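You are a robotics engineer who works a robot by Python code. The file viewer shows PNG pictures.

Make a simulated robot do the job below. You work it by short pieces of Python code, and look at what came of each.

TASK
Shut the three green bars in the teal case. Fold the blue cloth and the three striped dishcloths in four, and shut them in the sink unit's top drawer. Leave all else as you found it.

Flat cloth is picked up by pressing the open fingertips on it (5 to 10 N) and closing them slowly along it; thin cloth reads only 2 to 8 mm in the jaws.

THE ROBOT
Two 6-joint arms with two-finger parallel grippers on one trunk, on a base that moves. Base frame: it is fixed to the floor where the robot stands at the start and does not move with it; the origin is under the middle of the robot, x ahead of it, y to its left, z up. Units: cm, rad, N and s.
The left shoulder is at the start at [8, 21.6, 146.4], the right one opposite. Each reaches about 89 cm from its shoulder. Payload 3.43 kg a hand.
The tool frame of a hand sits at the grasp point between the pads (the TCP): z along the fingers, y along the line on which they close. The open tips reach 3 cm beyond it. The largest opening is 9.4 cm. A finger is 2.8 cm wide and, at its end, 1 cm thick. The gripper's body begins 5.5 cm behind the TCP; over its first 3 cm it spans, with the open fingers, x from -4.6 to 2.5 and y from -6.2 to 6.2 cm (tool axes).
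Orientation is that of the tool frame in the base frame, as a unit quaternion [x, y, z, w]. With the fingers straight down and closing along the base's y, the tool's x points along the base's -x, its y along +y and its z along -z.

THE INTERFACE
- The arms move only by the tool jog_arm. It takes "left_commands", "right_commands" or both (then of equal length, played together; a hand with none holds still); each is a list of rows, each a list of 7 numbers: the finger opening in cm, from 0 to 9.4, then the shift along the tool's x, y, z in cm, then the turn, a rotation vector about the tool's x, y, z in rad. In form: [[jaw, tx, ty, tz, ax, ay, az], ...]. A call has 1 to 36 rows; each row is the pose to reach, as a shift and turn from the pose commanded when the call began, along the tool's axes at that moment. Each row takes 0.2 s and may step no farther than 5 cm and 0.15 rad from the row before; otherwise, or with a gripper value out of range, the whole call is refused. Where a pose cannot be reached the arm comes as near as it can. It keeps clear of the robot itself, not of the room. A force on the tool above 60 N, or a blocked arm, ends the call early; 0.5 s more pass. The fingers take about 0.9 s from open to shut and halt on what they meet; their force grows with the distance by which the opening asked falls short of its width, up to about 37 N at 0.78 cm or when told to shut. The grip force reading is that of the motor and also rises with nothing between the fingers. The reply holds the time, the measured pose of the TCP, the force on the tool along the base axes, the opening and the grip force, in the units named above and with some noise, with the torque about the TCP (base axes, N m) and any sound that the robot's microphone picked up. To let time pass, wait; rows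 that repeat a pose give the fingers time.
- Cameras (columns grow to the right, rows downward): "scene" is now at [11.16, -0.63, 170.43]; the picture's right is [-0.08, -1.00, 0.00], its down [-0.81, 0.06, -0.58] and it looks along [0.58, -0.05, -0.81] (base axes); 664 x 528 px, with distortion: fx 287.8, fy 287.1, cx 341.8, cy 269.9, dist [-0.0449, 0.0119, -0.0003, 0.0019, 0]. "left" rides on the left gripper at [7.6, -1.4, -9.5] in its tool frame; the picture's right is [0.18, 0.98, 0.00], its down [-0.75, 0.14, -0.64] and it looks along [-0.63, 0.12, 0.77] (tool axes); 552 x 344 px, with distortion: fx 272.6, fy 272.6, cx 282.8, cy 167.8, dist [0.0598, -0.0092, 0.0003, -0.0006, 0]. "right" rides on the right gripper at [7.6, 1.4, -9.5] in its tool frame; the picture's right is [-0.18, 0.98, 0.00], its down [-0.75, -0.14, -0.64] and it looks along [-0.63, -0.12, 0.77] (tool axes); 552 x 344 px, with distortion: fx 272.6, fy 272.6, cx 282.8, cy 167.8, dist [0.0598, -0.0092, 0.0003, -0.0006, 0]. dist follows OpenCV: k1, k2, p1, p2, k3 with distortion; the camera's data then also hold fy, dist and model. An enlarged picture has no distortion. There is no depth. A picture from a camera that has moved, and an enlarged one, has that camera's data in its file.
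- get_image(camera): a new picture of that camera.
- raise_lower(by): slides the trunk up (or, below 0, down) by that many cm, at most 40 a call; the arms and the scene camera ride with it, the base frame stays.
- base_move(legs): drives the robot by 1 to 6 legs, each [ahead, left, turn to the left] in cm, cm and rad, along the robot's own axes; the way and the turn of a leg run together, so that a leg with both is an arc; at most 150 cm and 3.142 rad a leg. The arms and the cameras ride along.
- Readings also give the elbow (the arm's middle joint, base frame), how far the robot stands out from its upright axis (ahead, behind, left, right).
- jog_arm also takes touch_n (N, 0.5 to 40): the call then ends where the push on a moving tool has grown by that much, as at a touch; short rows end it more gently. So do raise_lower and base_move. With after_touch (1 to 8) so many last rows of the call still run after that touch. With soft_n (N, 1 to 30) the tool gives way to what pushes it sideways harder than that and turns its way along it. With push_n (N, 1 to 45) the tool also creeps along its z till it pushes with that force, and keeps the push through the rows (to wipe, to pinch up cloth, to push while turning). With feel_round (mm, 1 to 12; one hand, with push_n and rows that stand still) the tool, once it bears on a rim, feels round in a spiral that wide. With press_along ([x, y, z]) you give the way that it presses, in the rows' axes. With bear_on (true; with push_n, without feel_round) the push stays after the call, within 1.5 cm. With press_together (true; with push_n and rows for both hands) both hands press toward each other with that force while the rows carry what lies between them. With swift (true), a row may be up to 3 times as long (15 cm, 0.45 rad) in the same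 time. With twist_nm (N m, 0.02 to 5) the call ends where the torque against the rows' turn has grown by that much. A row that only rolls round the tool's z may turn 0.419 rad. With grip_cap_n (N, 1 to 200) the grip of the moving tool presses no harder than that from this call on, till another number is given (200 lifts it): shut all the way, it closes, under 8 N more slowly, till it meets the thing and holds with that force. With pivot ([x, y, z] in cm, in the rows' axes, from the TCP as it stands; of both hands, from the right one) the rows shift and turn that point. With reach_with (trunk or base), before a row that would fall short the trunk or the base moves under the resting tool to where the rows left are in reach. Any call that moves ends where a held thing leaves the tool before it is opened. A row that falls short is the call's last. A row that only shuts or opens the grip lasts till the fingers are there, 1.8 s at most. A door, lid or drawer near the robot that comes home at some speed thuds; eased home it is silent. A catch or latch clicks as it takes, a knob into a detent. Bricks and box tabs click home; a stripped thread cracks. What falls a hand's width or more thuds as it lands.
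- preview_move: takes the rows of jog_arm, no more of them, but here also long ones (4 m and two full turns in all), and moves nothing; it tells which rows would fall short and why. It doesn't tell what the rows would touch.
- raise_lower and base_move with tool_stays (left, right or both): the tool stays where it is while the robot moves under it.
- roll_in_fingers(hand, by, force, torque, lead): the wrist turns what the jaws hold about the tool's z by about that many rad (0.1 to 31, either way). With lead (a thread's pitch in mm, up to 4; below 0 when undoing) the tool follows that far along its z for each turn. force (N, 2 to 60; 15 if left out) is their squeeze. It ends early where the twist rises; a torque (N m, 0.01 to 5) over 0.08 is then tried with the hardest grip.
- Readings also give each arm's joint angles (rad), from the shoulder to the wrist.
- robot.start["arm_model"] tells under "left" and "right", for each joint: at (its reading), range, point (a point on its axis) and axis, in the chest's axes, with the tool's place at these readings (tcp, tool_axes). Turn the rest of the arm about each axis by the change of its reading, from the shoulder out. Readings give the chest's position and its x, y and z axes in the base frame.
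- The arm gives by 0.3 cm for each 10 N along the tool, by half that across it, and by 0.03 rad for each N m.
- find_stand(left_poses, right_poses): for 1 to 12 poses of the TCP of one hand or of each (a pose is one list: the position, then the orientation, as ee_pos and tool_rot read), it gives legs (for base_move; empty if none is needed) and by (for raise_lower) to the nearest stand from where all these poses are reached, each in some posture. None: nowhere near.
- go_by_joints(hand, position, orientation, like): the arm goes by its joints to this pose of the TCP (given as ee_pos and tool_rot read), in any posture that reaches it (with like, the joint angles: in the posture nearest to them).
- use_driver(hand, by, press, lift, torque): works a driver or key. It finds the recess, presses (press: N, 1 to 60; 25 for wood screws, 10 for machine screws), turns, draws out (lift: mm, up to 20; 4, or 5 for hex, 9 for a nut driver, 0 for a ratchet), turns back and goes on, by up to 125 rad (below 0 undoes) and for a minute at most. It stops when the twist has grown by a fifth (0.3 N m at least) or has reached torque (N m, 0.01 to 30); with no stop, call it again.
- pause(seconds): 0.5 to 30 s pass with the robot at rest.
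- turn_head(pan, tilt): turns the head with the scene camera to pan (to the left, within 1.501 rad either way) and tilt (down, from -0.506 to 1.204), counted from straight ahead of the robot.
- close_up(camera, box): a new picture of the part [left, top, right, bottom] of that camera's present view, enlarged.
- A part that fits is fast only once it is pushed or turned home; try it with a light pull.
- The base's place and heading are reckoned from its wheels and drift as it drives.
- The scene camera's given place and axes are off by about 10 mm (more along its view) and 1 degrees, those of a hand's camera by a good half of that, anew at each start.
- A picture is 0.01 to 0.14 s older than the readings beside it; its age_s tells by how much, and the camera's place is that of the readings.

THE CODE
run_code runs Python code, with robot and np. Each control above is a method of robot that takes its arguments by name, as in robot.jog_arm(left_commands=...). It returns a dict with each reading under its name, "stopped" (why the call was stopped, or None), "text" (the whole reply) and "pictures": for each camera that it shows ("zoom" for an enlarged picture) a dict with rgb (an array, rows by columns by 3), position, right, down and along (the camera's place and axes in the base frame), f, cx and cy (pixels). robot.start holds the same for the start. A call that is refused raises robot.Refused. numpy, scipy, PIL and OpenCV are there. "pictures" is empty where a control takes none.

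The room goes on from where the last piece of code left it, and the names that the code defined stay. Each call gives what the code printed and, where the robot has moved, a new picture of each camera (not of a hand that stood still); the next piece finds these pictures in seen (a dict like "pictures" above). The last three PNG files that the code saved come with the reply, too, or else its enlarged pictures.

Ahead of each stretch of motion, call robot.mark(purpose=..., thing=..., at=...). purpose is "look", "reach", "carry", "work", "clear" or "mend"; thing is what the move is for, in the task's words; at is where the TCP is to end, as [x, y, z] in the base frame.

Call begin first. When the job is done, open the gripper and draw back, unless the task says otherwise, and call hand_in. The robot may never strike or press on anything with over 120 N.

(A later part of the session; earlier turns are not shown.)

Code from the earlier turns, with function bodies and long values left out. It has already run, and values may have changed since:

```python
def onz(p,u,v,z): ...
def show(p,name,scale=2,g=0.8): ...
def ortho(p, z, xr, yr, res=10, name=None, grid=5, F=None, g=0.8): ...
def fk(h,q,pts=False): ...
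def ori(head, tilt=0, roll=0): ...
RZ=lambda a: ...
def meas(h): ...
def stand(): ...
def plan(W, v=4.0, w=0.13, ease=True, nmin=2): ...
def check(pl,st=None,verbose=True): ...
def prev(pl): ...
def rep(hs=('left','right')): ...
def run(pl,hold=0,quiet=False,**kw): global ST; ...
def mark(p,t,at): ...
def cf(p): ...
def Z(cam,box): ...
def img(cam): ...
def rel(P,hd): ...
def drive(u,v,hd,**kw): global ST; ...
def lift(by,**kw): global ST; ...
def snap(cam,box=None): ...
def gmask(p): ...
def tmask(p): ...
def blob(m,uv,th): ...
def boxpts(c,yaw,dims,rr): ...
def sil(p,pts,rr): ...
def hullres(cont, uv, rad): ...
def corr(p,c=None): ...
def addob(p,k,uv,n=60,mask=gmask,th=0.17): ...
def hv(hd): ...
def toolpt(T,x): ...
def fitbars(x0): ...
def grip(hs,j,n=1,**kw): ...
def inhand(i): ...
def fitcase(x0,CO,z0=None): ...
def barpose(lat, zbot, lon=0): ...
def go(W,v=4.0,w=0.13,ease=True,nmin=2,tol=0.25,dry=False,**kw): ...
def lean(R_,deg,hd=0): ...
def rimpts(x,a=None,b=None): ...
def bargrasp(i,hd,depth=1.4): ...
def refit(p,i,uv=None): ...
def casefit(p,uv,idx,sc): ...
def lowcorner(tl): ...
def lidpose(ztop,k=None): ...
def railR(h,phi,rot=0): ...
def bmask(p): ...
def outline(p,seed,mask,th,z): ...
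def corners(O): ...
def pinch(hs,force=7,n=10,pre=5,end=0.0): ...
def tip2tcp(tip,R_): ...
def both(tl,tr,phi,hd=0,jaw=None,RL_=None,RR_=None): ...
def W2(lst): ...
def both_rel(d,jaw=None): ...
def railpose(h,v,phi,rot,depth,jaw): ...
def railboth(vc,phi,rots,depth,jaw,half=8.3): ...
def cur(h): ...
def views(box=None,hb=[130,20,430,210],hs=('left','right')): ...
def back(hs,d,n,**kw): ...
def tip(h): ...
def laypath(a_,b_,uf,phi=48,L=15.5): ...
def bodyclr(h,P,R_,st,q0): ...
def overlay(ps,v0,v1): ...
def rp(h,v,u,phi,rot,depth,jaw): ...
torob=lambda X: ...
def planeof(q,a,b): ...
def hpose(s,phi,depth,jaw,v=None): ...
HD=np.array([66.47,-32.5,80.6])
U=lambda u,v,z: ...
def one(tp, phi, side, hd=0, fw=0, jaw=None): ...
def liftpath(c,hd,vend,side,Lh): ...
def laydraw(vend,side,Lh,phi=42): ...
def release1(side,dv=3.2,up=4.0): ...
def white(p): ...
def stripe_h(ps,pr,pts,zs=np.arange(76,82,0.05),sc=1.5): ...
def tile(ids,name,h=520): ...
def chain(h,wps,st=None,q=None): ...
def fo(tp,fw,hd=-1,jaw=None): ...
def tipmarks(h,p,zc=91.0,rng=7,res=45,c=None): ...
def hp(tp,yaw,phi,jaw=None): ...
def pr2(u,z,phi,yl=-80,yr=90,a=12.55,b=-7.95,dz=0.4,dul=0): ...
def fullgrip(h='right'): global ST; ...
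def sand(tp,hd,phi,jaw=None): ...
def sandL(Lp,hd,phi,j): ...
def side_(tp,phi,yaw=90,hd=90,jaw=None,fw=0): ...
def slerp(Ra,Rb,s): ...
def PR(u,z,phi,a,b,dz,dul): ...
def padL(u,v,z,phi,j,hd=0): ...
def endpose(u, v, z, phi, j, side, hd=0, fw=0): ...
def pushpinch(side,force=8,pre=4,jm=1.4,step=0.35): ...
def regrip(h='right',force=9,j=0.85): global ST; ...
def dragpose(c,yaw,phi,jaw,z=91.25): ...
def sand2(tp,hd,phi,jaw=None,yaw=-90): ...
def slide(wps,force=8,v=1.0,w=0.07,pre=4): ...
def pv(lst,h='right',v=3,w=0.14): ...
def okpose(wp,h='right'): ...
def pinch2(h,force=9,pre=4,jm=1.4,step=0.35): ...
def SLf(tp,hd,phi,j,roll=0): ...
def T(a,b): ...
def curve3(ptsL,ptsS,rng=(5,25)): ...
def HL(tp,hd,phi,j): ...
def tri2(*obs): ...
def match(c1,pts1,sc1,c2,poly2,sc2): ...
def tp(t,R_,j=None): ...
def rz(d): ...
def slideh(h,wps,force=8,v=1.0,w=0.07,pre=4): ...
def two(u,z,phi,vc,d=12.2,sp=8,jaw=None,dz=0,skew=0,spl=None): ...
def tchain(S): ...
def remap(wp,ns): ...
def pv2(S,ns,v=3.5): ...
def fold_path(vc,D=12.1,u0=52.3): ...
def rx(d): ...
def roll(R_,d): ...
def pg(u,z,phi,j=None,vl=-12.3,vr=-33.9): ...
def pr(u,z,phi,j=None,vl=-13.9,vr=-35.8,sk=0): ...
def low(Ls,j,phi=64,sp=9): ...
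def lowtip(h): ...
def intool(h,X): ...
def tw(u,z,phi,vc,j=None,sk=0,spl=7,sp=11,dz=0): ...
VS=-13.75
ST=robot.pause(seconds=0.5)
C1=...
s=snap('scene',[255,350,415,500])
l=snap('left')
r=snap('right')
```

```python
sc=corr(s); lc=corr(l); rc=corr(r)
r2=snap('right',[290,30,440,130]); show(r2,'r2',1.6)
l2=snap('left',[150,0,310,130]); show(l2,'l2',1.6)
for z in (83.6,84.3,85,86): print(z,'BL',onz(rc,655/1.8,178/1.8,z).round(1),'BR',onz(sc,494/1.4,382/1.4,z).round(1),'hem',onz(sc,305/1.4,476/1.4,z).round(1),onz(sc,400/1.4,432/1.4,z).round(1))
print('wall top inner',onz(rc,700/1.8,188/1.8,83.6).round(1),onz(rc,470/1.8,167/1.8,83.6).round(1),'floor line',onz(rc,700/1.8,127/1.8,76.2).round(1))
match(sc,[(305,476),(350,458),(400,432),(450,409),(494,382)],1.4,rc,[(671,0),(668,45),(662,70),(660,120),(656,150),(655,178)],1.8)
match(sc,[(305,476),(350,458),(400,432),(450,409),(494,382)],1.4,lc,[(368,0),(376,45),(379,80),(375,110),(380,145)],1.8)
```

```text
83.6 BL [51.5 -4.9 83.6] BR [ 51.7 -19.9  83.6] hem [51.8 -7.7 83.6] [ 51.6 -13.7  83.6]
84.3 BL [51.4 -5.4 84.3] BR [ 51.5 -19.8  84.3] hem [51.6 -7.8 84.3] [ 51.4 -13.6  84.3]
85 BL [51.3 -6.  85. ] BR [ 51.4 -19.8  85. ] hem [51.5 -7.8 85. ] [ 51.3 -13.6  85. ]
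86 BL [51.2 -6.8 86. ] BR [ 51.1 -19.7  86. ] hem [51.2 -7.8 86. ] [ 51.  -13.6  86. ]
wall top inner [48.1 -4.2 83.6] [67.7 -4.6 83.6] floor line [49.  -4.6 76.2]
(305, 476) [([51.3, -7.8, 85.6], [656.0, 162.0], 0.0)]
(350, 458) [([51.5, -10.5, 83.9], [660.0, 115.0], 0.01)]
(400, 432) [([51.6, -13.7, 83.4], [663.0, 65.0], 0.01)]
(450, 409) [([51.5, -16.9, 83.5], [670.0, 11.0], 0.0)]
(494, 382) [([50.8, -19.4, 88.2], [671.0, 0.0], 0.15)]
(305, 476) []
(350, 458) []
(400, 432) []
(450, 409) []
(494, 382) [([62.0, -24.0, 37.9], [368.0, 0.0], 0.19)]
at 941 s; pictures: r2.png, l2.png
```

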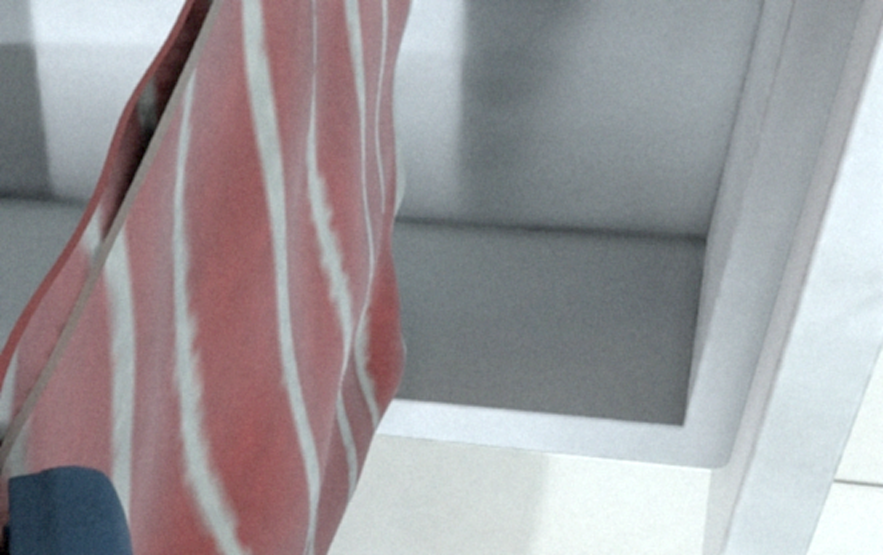

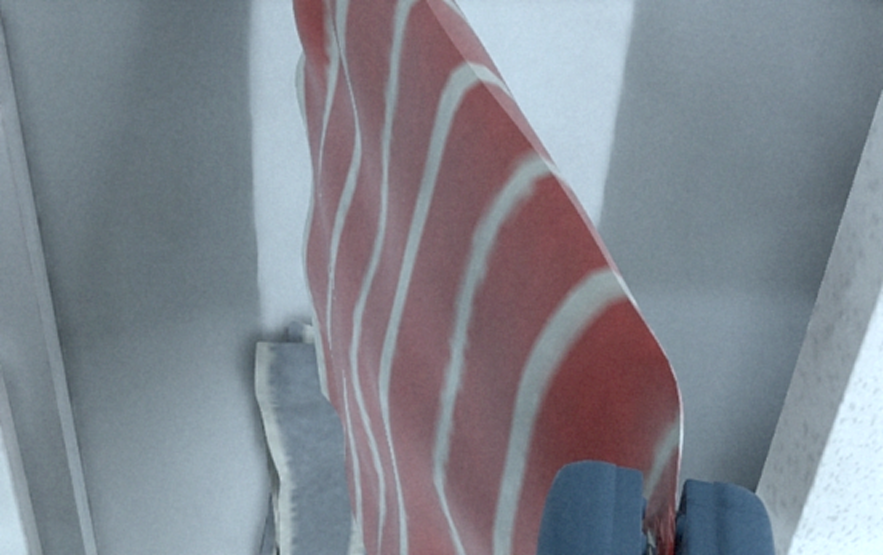

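```python
print(tri2((sc,494/1.4,382/1.4),(corr(l2),326/1.6,400/1.6)))
C2=[tw(52.4,105.6,22,-14.8),tw(51.7,102.6,21,-15.05),tw(51.7,100.4,21,-15.05),tw(53.0,98.7,22,-15.05),tw(55.3,97.3,24,-15.0),tw(58.1,96,27,-14.9),tw(60.8,94.6,29,-14.8),tw(63,92,31,-14.7),tw(64.2,87.6,33,-14.5)]
mark('work','red striped dishcloth (second fold, into the drawer)',C2[-1][0][0])
go(W2(C2),v=2.0)
s=snap('scene',[255,350,415,500]); show(s,'s1',1.4)
l=snap('left'); show(l,'l1',1.8)
r=snap('right'); show(r,'r1',1.8)
```

```text
(array([ 52.29 , -19.9  ,  84.296]), 0.7497313488438951)
left P [62.535 -8.423 90.19 ] z [ 0.54  -0.123 -0.833] F [ 0.297 -0.045  1.9  ] open 0.37 grip 12.1 q [-0.473 -0.314  0.     1.763 -0.363 -0.967 -0.696]
right P [ 62.568 -20.768  90.   ] z [ 0.535  0.196 -0.822] F [-1.954  4.444  2.7  ] open 0.46 grip 37.1 q [-0.497 -0.122  0.     1.585  0.122 -0.866 -1.492]
stand [ 20.689  -7.487  -0.31  150.4  ] stopped: None t 944.9 []
at 945 s; pictures: scene, right, left, s1.png, l1.png, r1.png
```

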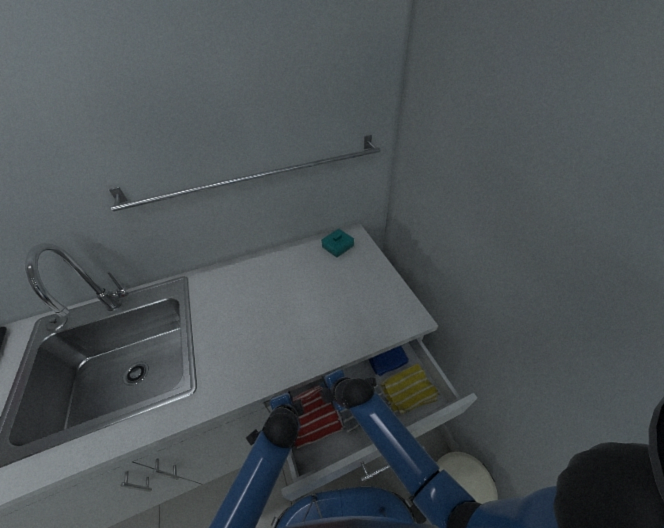

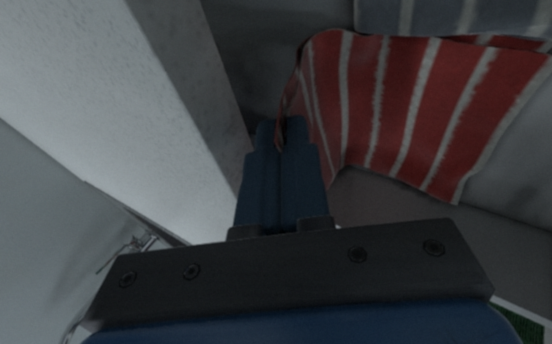

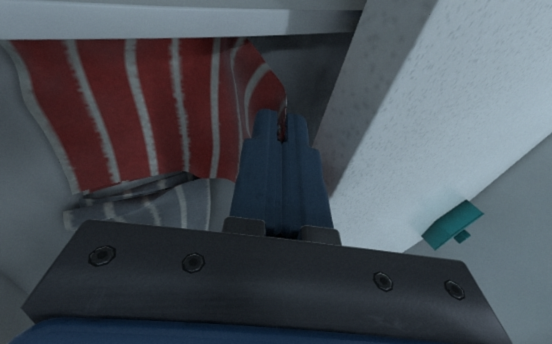

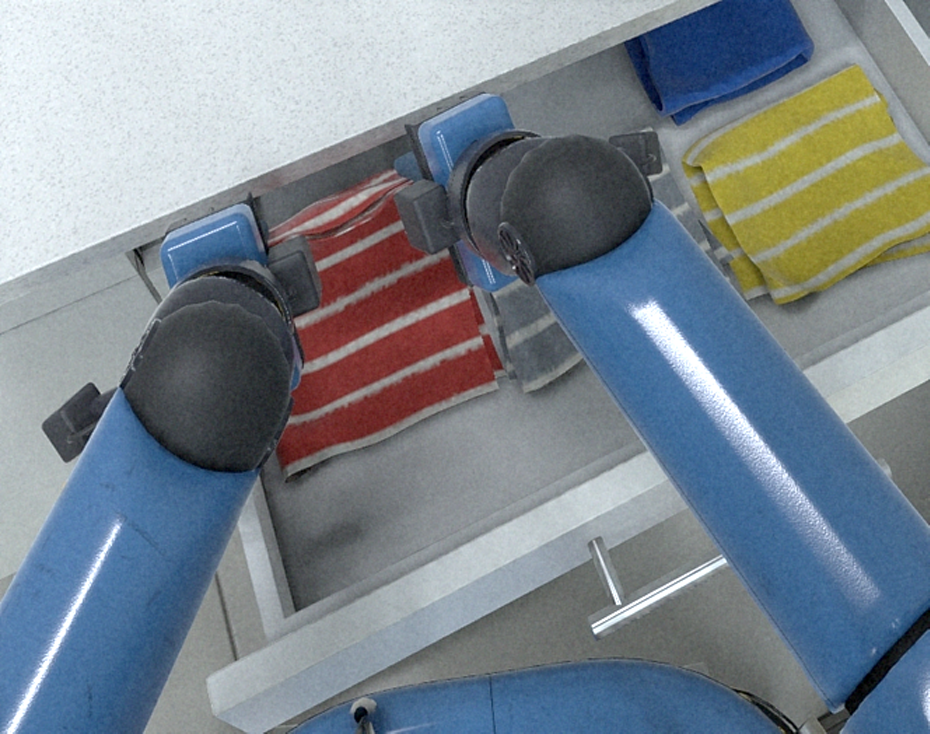

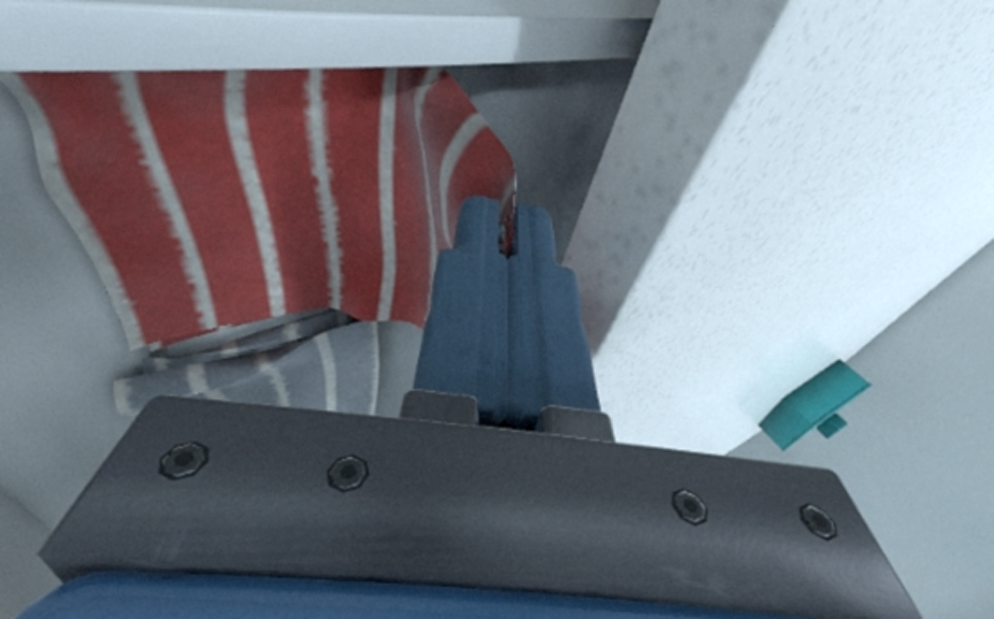

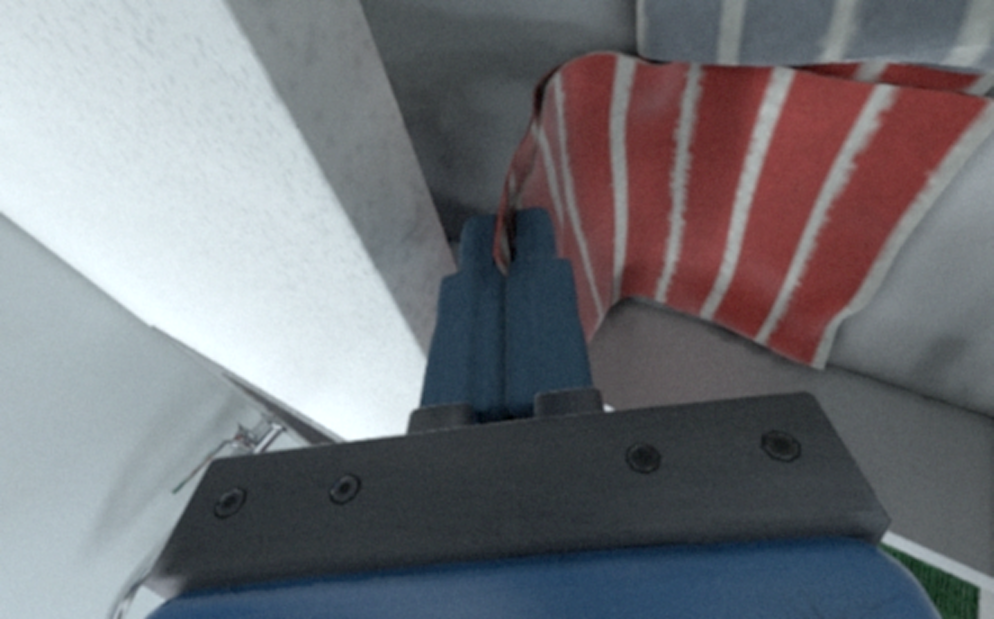

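```python
sc=corr(s); lc=corr(l); rc=corr(r)
print('hem S',[onz(sc,a/1.4,b/1.4,76.6).round(1)[:2].tolist() for a,b in [(285,476),(330,455),(380,440),(430,413),(497,388)]])
print('hem R',[onz(rc,a/1.8,b/1.8,76.6).round(1)[:2].tolist() for a,b in [(823,370),(840,322),(900,250),(950,180),(992,135)]])
print('hem L',[onz(lc,a/1.8,b/1.8,76.6).round(1)[:2].tolist() for a,b in [(3,85),(45,185),(90,260),(132,348)]])
print('BL tri',tri2((sc,285/1.4,476/1.4),(rc,823/1.8,370/1.8)))
print('left side R',[onz(rc,a/1.8,b/1.8,77.2).round(1)[:2].tolist() for a,b in [(760,343),(705,319),(660,302),(620,297)]])
print('right side R',[onz(rc,a/1.8,b/1.8,76.8).round(1)[:2].tolist() for a,b in [(985,98),(885,86),(785,68),(693,64),(625,54)]])
print('right side L',[onz(lc,a/1.8,b/1.8,76.8).round(1)[:2].tolist() for a,b in [(140,346),(210,328),(279,316),(335,309),(385,320)]])
ortho(sc,76.7,(44,72),(-28,0),24,'o1',2)
```

```text
hem S [[53.8, -6.3], [53.7, -9.3], [53.2, -12.5], [53.3, -16.0], [52.8, -20.6]]
hem R [[53.1, -4.0], [53.5, -8.4], [53.0, -13.8], [52.9, -17.4], [52.6, -19.2]]
hem L [[53.6, -8.8], [53.3, -12.2], [53.3, -15.7], [53.0, -21.2]]
BL tri (array([53.419, -6.403, 78.331]), 0.011750608542487571)
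left side R [[56.5, -5.5], [59.6, -6.1], [62.3, -6.4], [64.9, -5.6]]
right side R [[53.4, -20.5], [56.0, -20.7], [59.0, -21.0], [62.2, -20.9], [65.0, -21.1]]
right side L [[53.3, -21.0], [56.1, -21.0], [59.2, -21.5], [62.1, -22.2], [65.2, -24.6]]
at 945 s; pictures: o1.png
```

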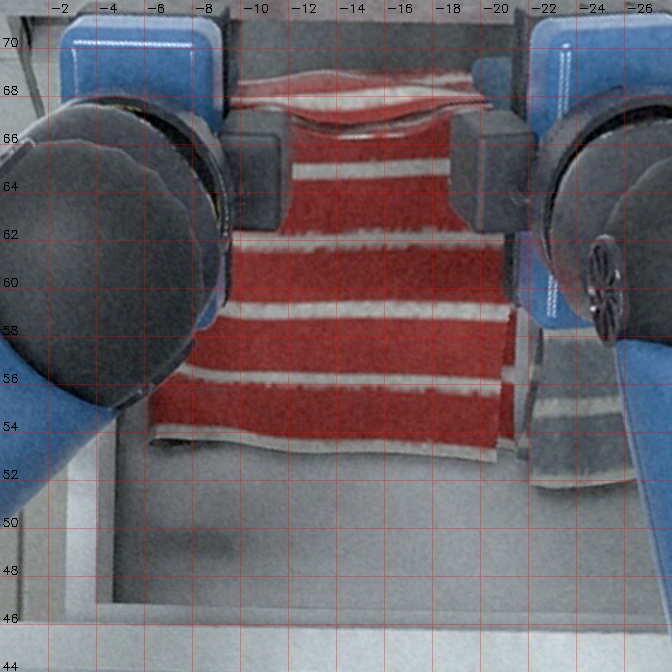

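```python
C3=[tw(62.2,86.4,30,-14.2),tw(59.3,83.6,25,-13.9),tw(57.5,81,21,-13.85,sk=0.3),tw(56.4,79.1,18,-13.85,sk=0.4)]
mark('work','red striped dishcloth (second fold, into the drawer)',C3[-1][0][0])
go(W2(C3),v=1.8)
s=snap('scene',[270,370,380,460]); show(s,'s1',1.4)
l=snap('left'); show(l,'l1',1.8)
r=snap('right'); show(r,'r1',1.8)
```

```text
left P [55.718 -7.75  81.98 ] z [ 0.306 -0.124 -0.944] F [-0.082 -1.201  0.8  ] open 0.37 grip 12.1 q [-0.517 -0.311  0.     1.564 -0.173 -0.955 -0.686]
right P [ 55.232 -20.188  81.88 ] z [ 0.3    0.195 -0.934] F [-0.565  1.603  1.7  ] open 0.46 grip 36.9 q [-0.536 -0.134  0.     1.405  0.154 -0.929 -1.449]
stand [ 20.722  -7.472  -0.31  150.4  ] stopped: None t 947.0 []
at 948 s; pictures: scene, right, left, s1.png, l1.png, r1.png
```

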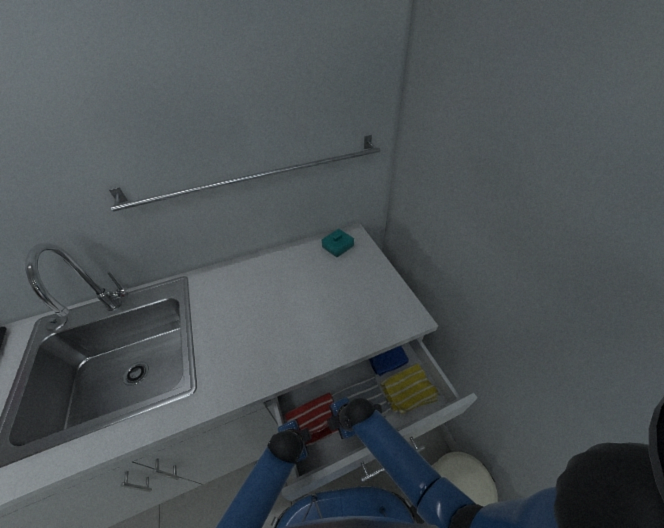

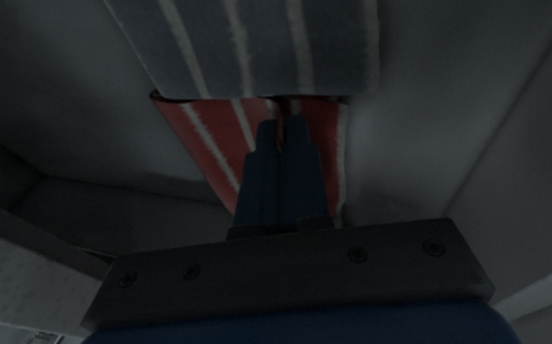

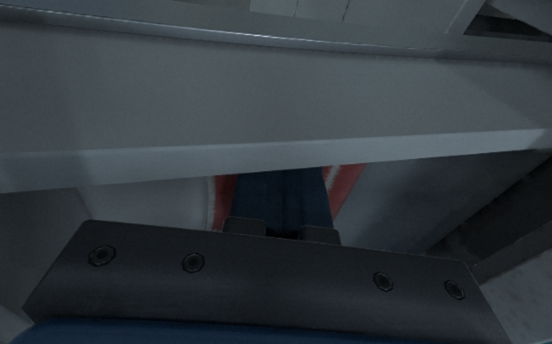

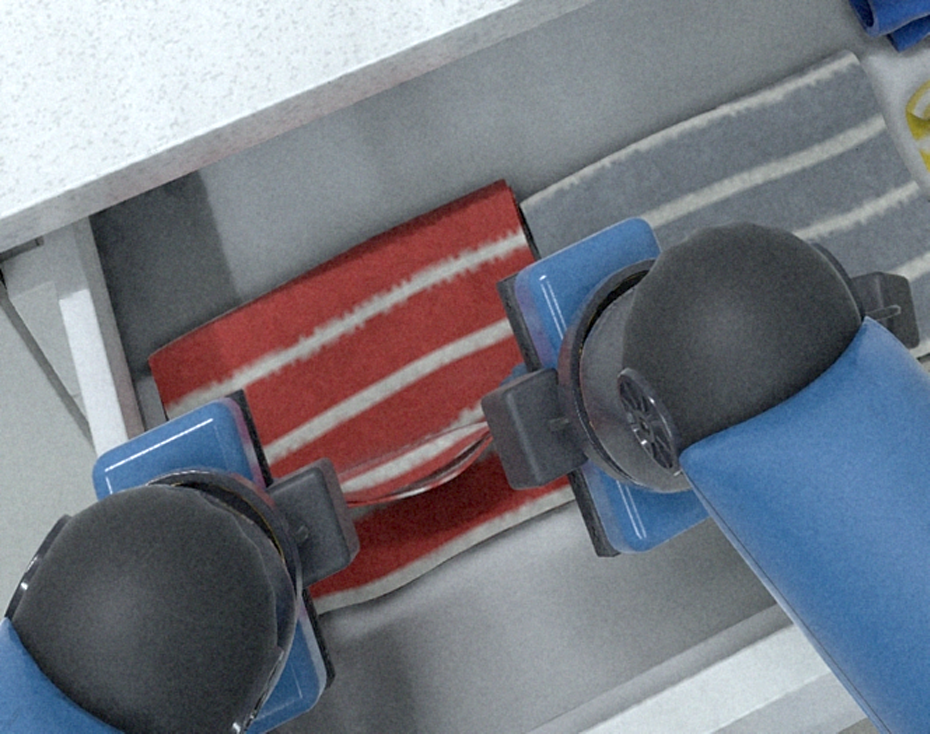

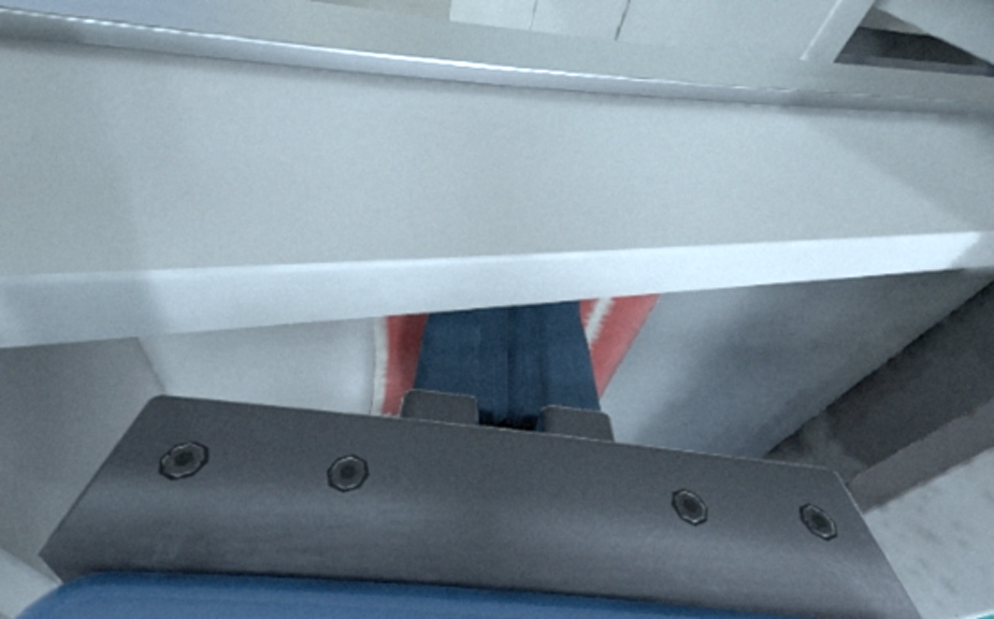

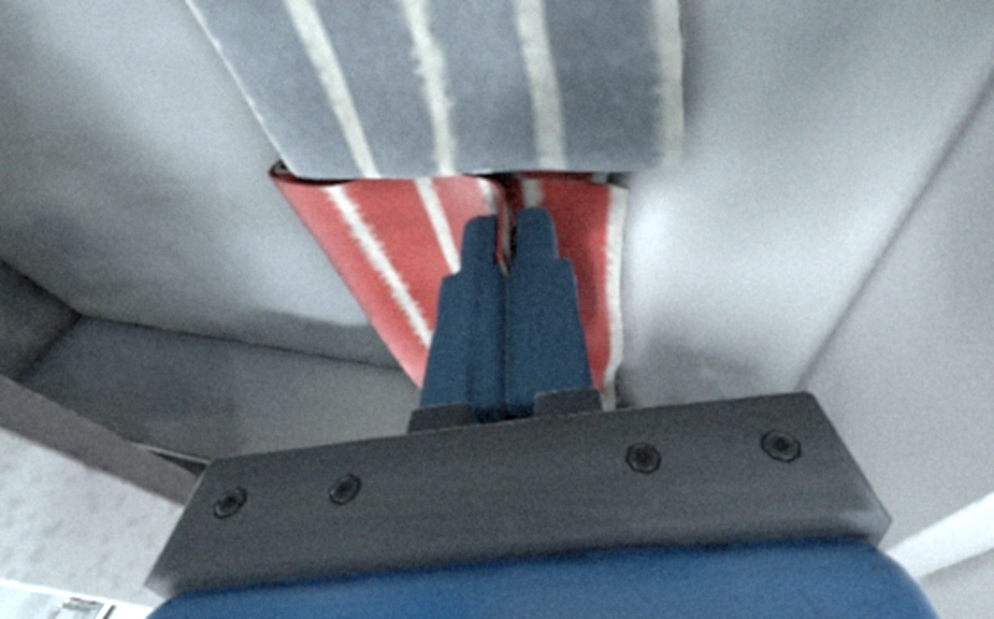

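```python
sc=corr(s); lc=corr(l); rc=corr(r)
def S_(pts,z): return [onz(sc,a/1.4,b/1.4,z).round(1)[:2].tolist() for a,b in pts]
print('hem',S_([(320,613),(430,572),(570,502)],76.6))
print('fold',S_([(150,358),(330,260),(505,180)],77.8))
print('stripe4',S_([(170,410),(340,320),(522,238)],77.8))
print('stripe3',S_([(268,452),(380,385),(505,330)],77.6))
print('R: fold',onz(rc,270/1.8,172/1.8,77.5),'st4',onz(rc,335/1.8,190/1.8,77.5),'st3',onz(rc,422/1.8,180/1.8,77.3),'hem',onz(rc,626/1.8,188/1.8,76.6))
print(tri2((sc,522/1.4,238/1.4),(rc,335/1.8,190/1.8)),tri2((sc,505/1.4,180/1.4),(rc,270/1.8,172/1.8)))
```

```text
hem [[53.4, -9.3], [52.9, -13.6], [52.9, -19.5]]
fold [[64.4, -6.0], [64.9, -13.9], [64.9, -21.8]]
stripe4 [[62.2, -6.2], [62.5, -13.5], [62.4, -21.5]]
stripe3 [[59.2, -9.3], [59.6, -14.1], [59.5, -19.5]]
R: fold [ 65.81  -21.037  77.5  ] st4 [ 63.379 -20.356  77.5  ] st3 [ 59.753 -20.831  77.3  ] hem [ 52.972 -20.245  76.6  ]
(array([ 62.132, -21.42 ,  78.731]), 0.01813373835866118) (array([ 64.713, -21.735,  78.38 ]), 0.03831762820985479)
at 948 s; pictures: none, as the robot has not moved
```

```python
Rl=tw(56.3,79.8,18,-13.85,5.6,sk=0.4)
mark('clear','red striped dishcloth',Rl[0][0])
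go(W2([Rl]),v=0.16,nmin=4)
s=snap('scene',[270,370,380,460]); show(s,'s1',1.4)
r=snap('right'); show(r,'r1',1.8)
```

```text
left P [55.526 -7.751 82.65 ] z [ 0.306 -0.124 -0.944] F [ 0.868 -0.941  0.1  ] open 5.66 grip 0.1 q [-0.524 -0.321  0.     1.595 -0.173 -0.976 -0.682]
right P [ 55.147 -20.145  82.58 ] z [ 0.3    0.195 -0.934] F [-0.628  2.523 -0.2  ] open 5.57 grip 0.1 q [-0.538 -0.145  0.     1.438  0.15  -0.953 -1.442]
stand [ 20.701  -7.479  -0.31  150.4  ] stopped: None t 948.9 []
at 949 s; pictures: scene, right, left, s1.png, r1.png
```

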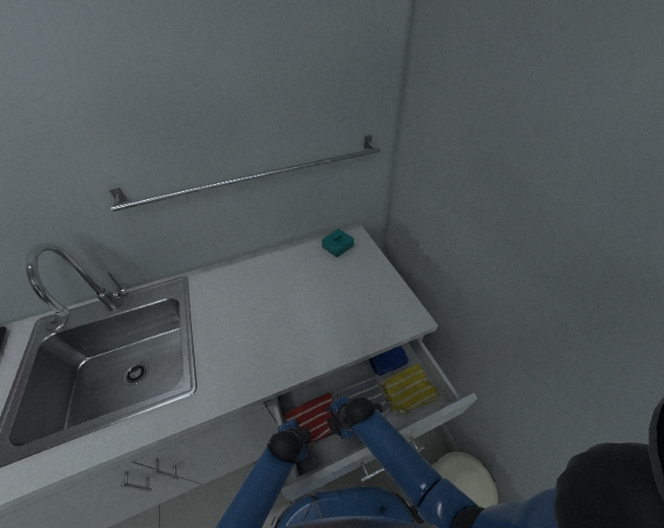

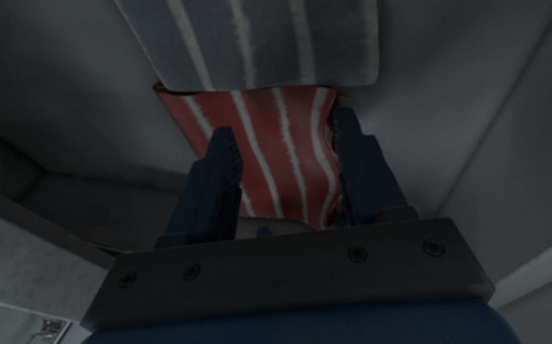

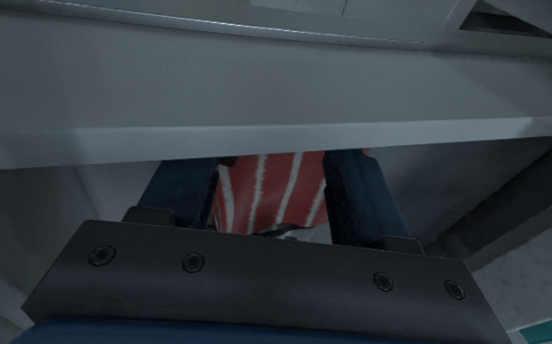

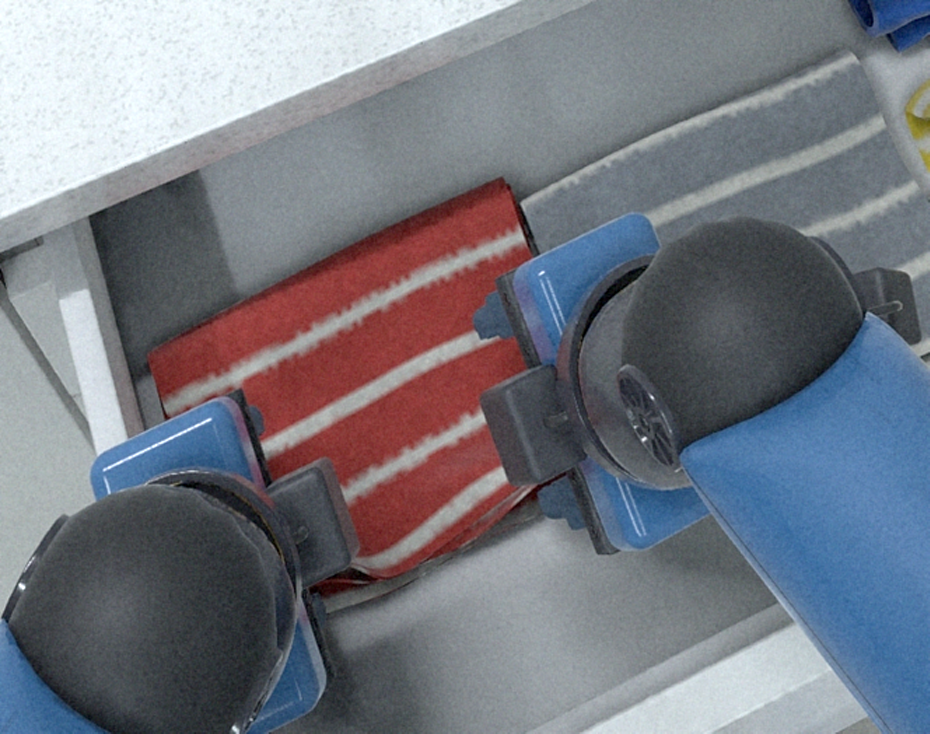

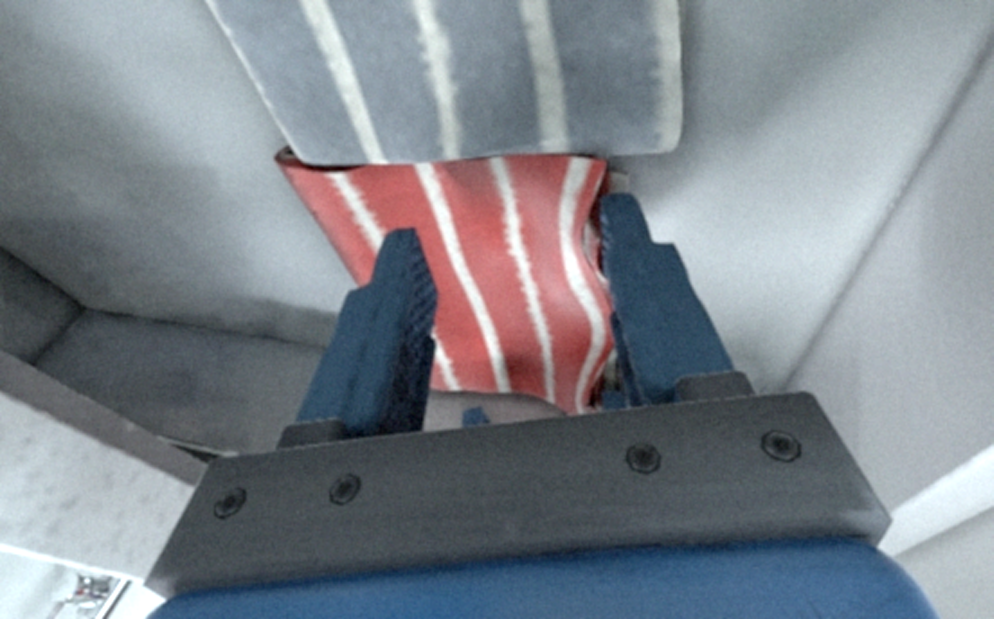

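```python
U=[tw(55.1,80.1,18,-13.85,5.6,sk=0.4),tw(54.3,82.0,18,-13.85,5.6,sk=0.4),tw(54,87,19,-13.85,5.6),tw(53,95,22,-13.85,5.6)]
mark('clear','red striped dishcloth',U[-1][0][0])
go(W2(U),v=2.0)
s=snap('scene',[265,340,455,480]); show(s,'s1',1.5)
l=snap('left'); show(l,'l1',1.8)
r=snap('right'); show(r,'r1',1.8)
```

```text
left P [51.828 -7.653 97.78 ] z [ 0.37  -0.125 -0.921] F [ 1.165 -0.986  1.1  ] open 5.66 grip 0.1 q [-0.726 -0.487  0.     2.175 -0.264 -1.382 -0.552]
right P [ 51.899 -20.217  97.7  ] z [ 0.368  0.193 -0.91 ] F [-2.779  2.345  2.1  ] open 5.57 grip 0.0 q [-0.581 -0.337  0.     2.066  0.089 -1.311 -1.342]
stand [ 20.712  -7.471  -0.31  150.4  ] stopped: None t 951.3 []
at 951 s; pictures: scene, right, left, s1.png, l1.png, r1.png
```

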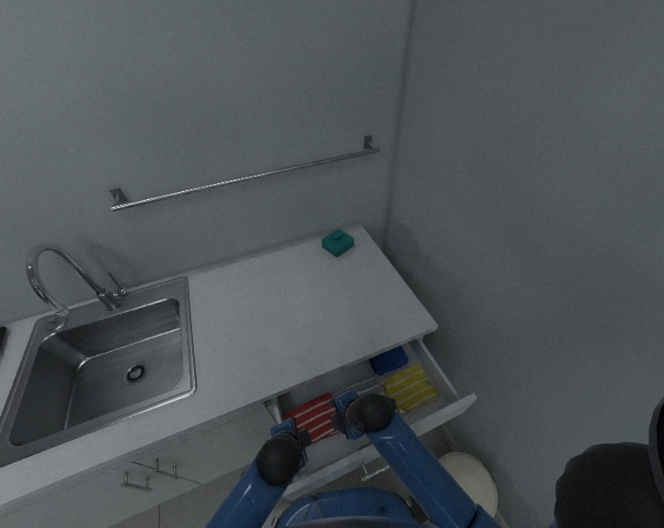

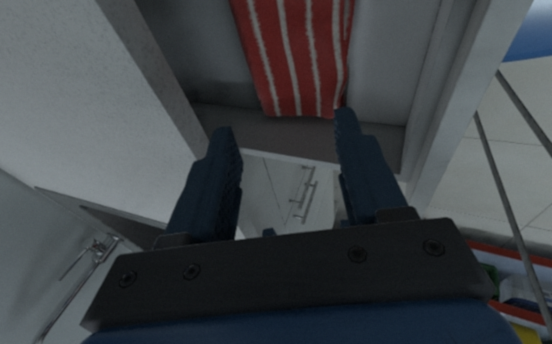

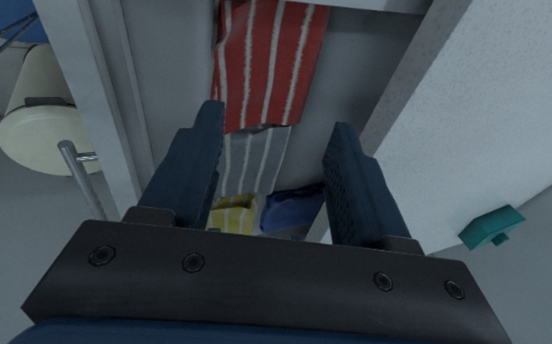

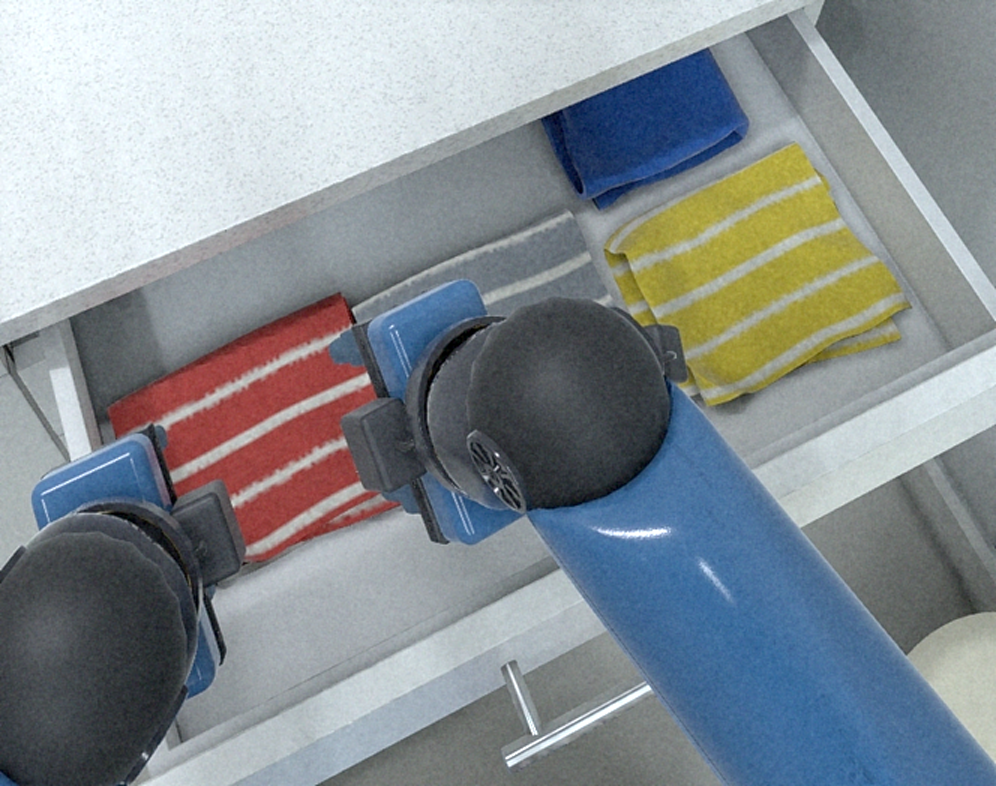

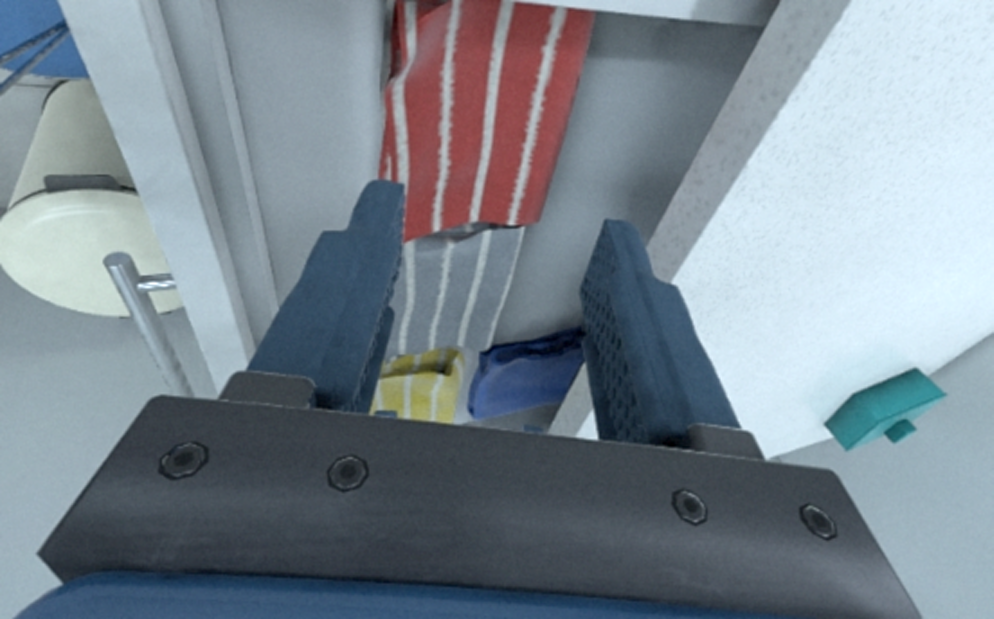

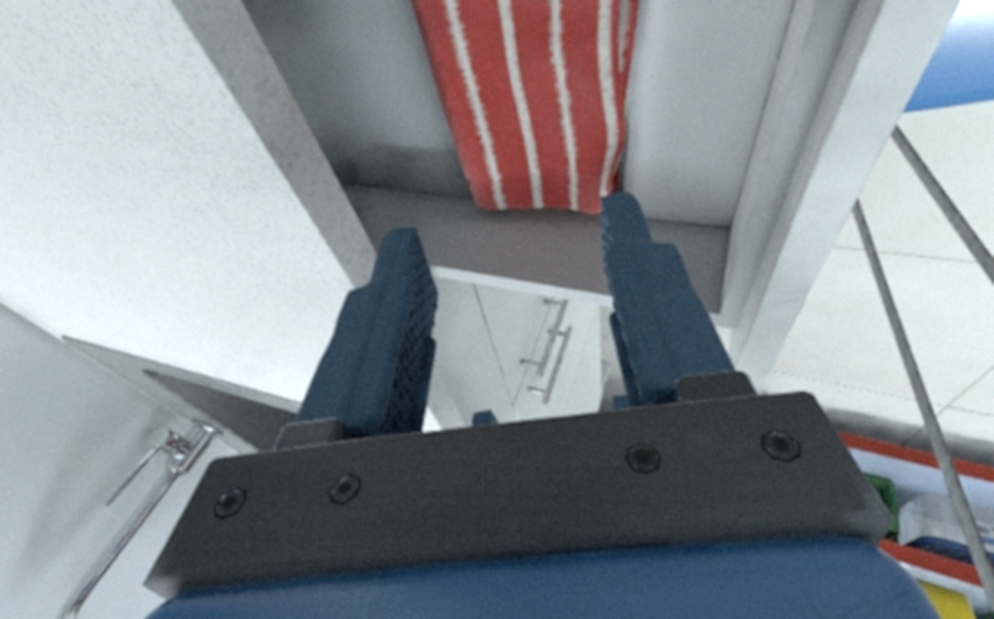

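```python
print(HD)
sh=snap('scene',[345,425,445,500]); show(sh,'s2',1.3)
sc=corr(s); lc=corr(l)
print('handle end',tri2((sc,508/1.5,757/1.5),(lc,118/1.8,259/1.8)))
print('post root',tri2((sc,510/1.5,663/1.5),(lc,176/1.8,281/1.8)))
print([onz(sc,a/1.5,b/1.5,80.6).round(2) for a,b in [(508,757),(580,724),(648,691)]])
q=chain('right',[hpose(s_,ph,1.3,3) for s_,ph in [(28,25),(21,31),(14,38),(7,45),(0,50)]])
```

```text
[ 66.47 -32.5   80.6 ]
handle end (array([ 38.793, -20.4  ,  79.951]), 0.09880405764070736)
post root (array([ 41.662, -21.974,  80.839]), 0.6109274392605045)
[array([ 38.66, -20.29,  80.6 ]), array([ 38.34, -24.38,  80.6 ]), array([ 38.1 , -28.38,  80.6 ])]
[ 37.8 -32.1  82.1] err 0.00 [-0.11 -0.64  0.    1.71  0.13 -0.65 -1.84]
[ 44.6 -32.2  82.1] err 0.00 [-0.18 -0.51  0.    1.62  0.11 -0.58 -1.76]
[ 51.4 -32.3  81.9] err 0.00 [-0.21 -0.37  0.    1.49  0.11 -0.46 -1.74]
[ 58.3 -32.4  81.8] err 0.00 [-0.23 -0.22  0.    1.31  0.15 -0.31 -1.76]
[ 65.2 -32.5  81.7] err 0.00 [-0.24 -0.04  0.    1.08  0.22 -0.18 -1.82]
at 951 s; pictures: s2.png
```

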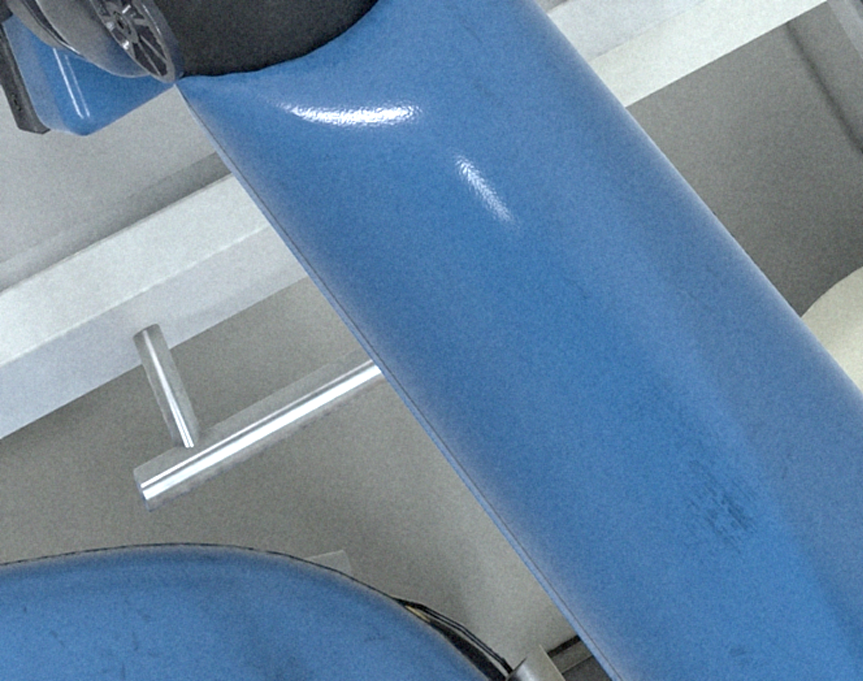

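```python
HV=-31.1
hov=hpose(28.2,25,-2.2,3.1,HV)
Rr=cur('right')[1]; Rl=cur('left')[1]
r1=(tip2tcp([46,-25,95.5],slerp(Rr,hov[1],0.4)),slerp(Rr,hov[1],0.4),4.6)
r2_=(tip2tcp([38.3,-29.7,91.5],slerp(Rr,hov[1],0.85)),slerp(Rr,hov[1],0.85),3.4)
r3=hpose(28.2,25,-5.5,3.1,HV)
Lf=hp([47,14,106],-80,25,7.0)
l1=((cur('left')[0]*0.65+Lf[0]*0.35)+[0,0,1.5],slerp(Rl,Lf[1],0.35),6.1)
l2_=((cur('left')[0]*0.25+Lf[0]*0.75)+[0,0,1.0],slerp(Rl,Lf[1],0.75),6.7)
l3=((cur('left')[0]*0.05+Lf[0]*0.95),slerp(Rl,Lf[1],0.95),7.0)
W={'left':[l1,l2_,l3,Lf],'right':[r1,r2_,r3,hov]}
pl=go(W,v=3.2,dry=True)
for P_,R2,row in zip(pl['right']['P'],pl['right']['R'],pl['right']['rows']):
    y=R2[:,1]*np.sign(R2[0,1]); print((P_+3*R2[:,2]+y*(row[0]/2+1)).round(1),end=' ')
print()
stroke=[hpose(s_,ph,1.3,3,HV) for s_,ph in [(28.2,25),(21,31),(14,38),(7,45),(2,49),(-0.5,50)]]
pl2=go({'right':W['right']+stroke},v=4,dry=True)
```

```text
left n 11 err 3.03 row 10 wrist min -1.50 max -1.12 elbow 2.20..2.57 q end [ 1.608 -0.953  0.     2.566  0.485 -1.505 -2.706]
right n 11 err 0.00 row 3 wrist min -1.31 max -0.69 elbow 1.85..2.25 q end [-0.296 -0.729  0.     1.854 -0.001 -0.689 -1.569]
left rows 11 ik err 3.03 max dq 0.80 q end [ 1.608 -0.953  0.     2.566  0.485 -1.505 -2.706] elbow [ 27.517 -15.741 126.4  ] arm low over counter None cam low 106.2
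right rows 11 ik err 0.00 max dq 0.12 q end [-0.296 -0.729  0.     1.854 -0.001 -0.689 -1.569] elbow [  0.363 -30.147 120.914] arm low over counter None cam low 93.9
left hand would fall short: row 6, 7, 8, 9, 10, 11 (row 6: joint 3 at its end (1 is at the shoulder); short by 0.9 cm and 0.0 rad; no clear posture reaches the last pose from here; it does with the base -14.1 cm ahead and 14.1 to the left; with reach_with the robot looks for a place from which the rows are in reach)
[ 55.9 -20.1  96.5] [ 54.  -21.5  96.7] [ 51.5 -23.4  96.8] [ 48.9 -25.1  96.8] [ 46.  -26.9  96.1] [ 43.  -28.6  94.5] [ 40.7 -29.7  92.6] [ 39.1 -30.4  89.9] [ 38.3 -30.7  86.6] [ 39.1 -30.7  84.4] [ 39.7 -30.7  83.7] 
right n 18 err 0.00 row 13 wrist min -1.31 max -0.17 elbow 1.07..2.25 q end [-0.295 -0.028  0.     1.07  -0.001 -0.17  -1.57 ]
right rows 18 ik err 0.00 max dq 0.16 q end [-0.295 -0.028  0.     1.07  -0.001 -0.17  -1.57 ] elbow [ 24.42  -30.481 114.085] arm low over counter None cam low 87.8
every row is in reach
at 951 s; pictures: scene
```

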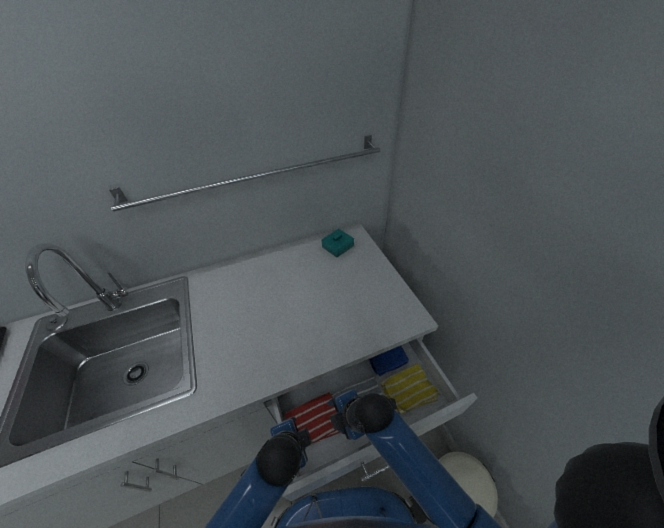

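```python
Lf=hp([57,8,101],-88,28,7.0)
c=cur('left')[0]
l1=((c*0.65+Lf[0]*0.35)+[0,0,0.8],slerp(Rl,Lf[1],0.35),6.1)
l2_=((c*0.25+Lf[0]*0.75)+[0,0,0.5],slerp(Rl,Lf[1],0.75),6.7)
l3=((c*0.05+Lf[0]*0.95),slerp(Rl,Lf[1],0.95),7.0)
W={'left':[l1,l2_,l3,Lf],'right':[r1,r2_,r3,hov]}
pl=go(W,v=3.0,dry=True)
mark('reach',"sink unit's top drawer (handle)",hov[0])
go(W,v=3.0)
s=snap('scene',[265,340,455,480]); show(s,'s1',1.5)
r=snap('right'); show(r,'r1',1.8)
```

```text
left n 11 err 0.00 row 7 wrist min -1.39 max -1.26 elbow 2.18..2.43 q end [ 0.076 -0.701  0.     2.432 -0.114 -1.256 -1.294]
right n 11 err 0.00 row 2 wrist min -1.31 max -0.69 elbow 1.85..2.25 q end [-0.296 -0.729  0.     1.854 -0.001 -0.689 -1.569]
left rows 11 ik err 0.00 max dq 0.12 q end [ 0.076 -0.701  0.     2.432 -0.114 -1.256 -1.294] elbow [ 14.887  15.384 120.331] arm low over counter None cam low 106.0
right rows 11 ik err 0.00 max dq 0.11 q end [-0.296 -0.729  0.     1.854 -0.001 -0.689 -1.569] elbow [  0.363 -30.147 120.914] arm low over counter None cam low 93.9
every row is in reach
left P [ 55.571   8.032 103.71 ] z [ 0.467 -0.003 -0.884] F [ 1.737 -1.883  0.6  ] open 6.85 grip 0.0 q [ 0.084 -0.7    0.     2.435 -0.108 -1.262 -1.306]
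right P [ 36.085 -30.748  85.29 ] z [ 0.421 -0.002 -0.907] F [-1.496  3.464  0.2  ] open 3.06 grip 0.0 q [-0.258 -0.728  0.     1.854  0.033 -0.693 -1.628]
stand [ 20.653  -7.462  -0.31  150.39 ] stopped: None t 954.1 []
at 954 s; pictures: scene, right, left, s1.png, r1.png
```

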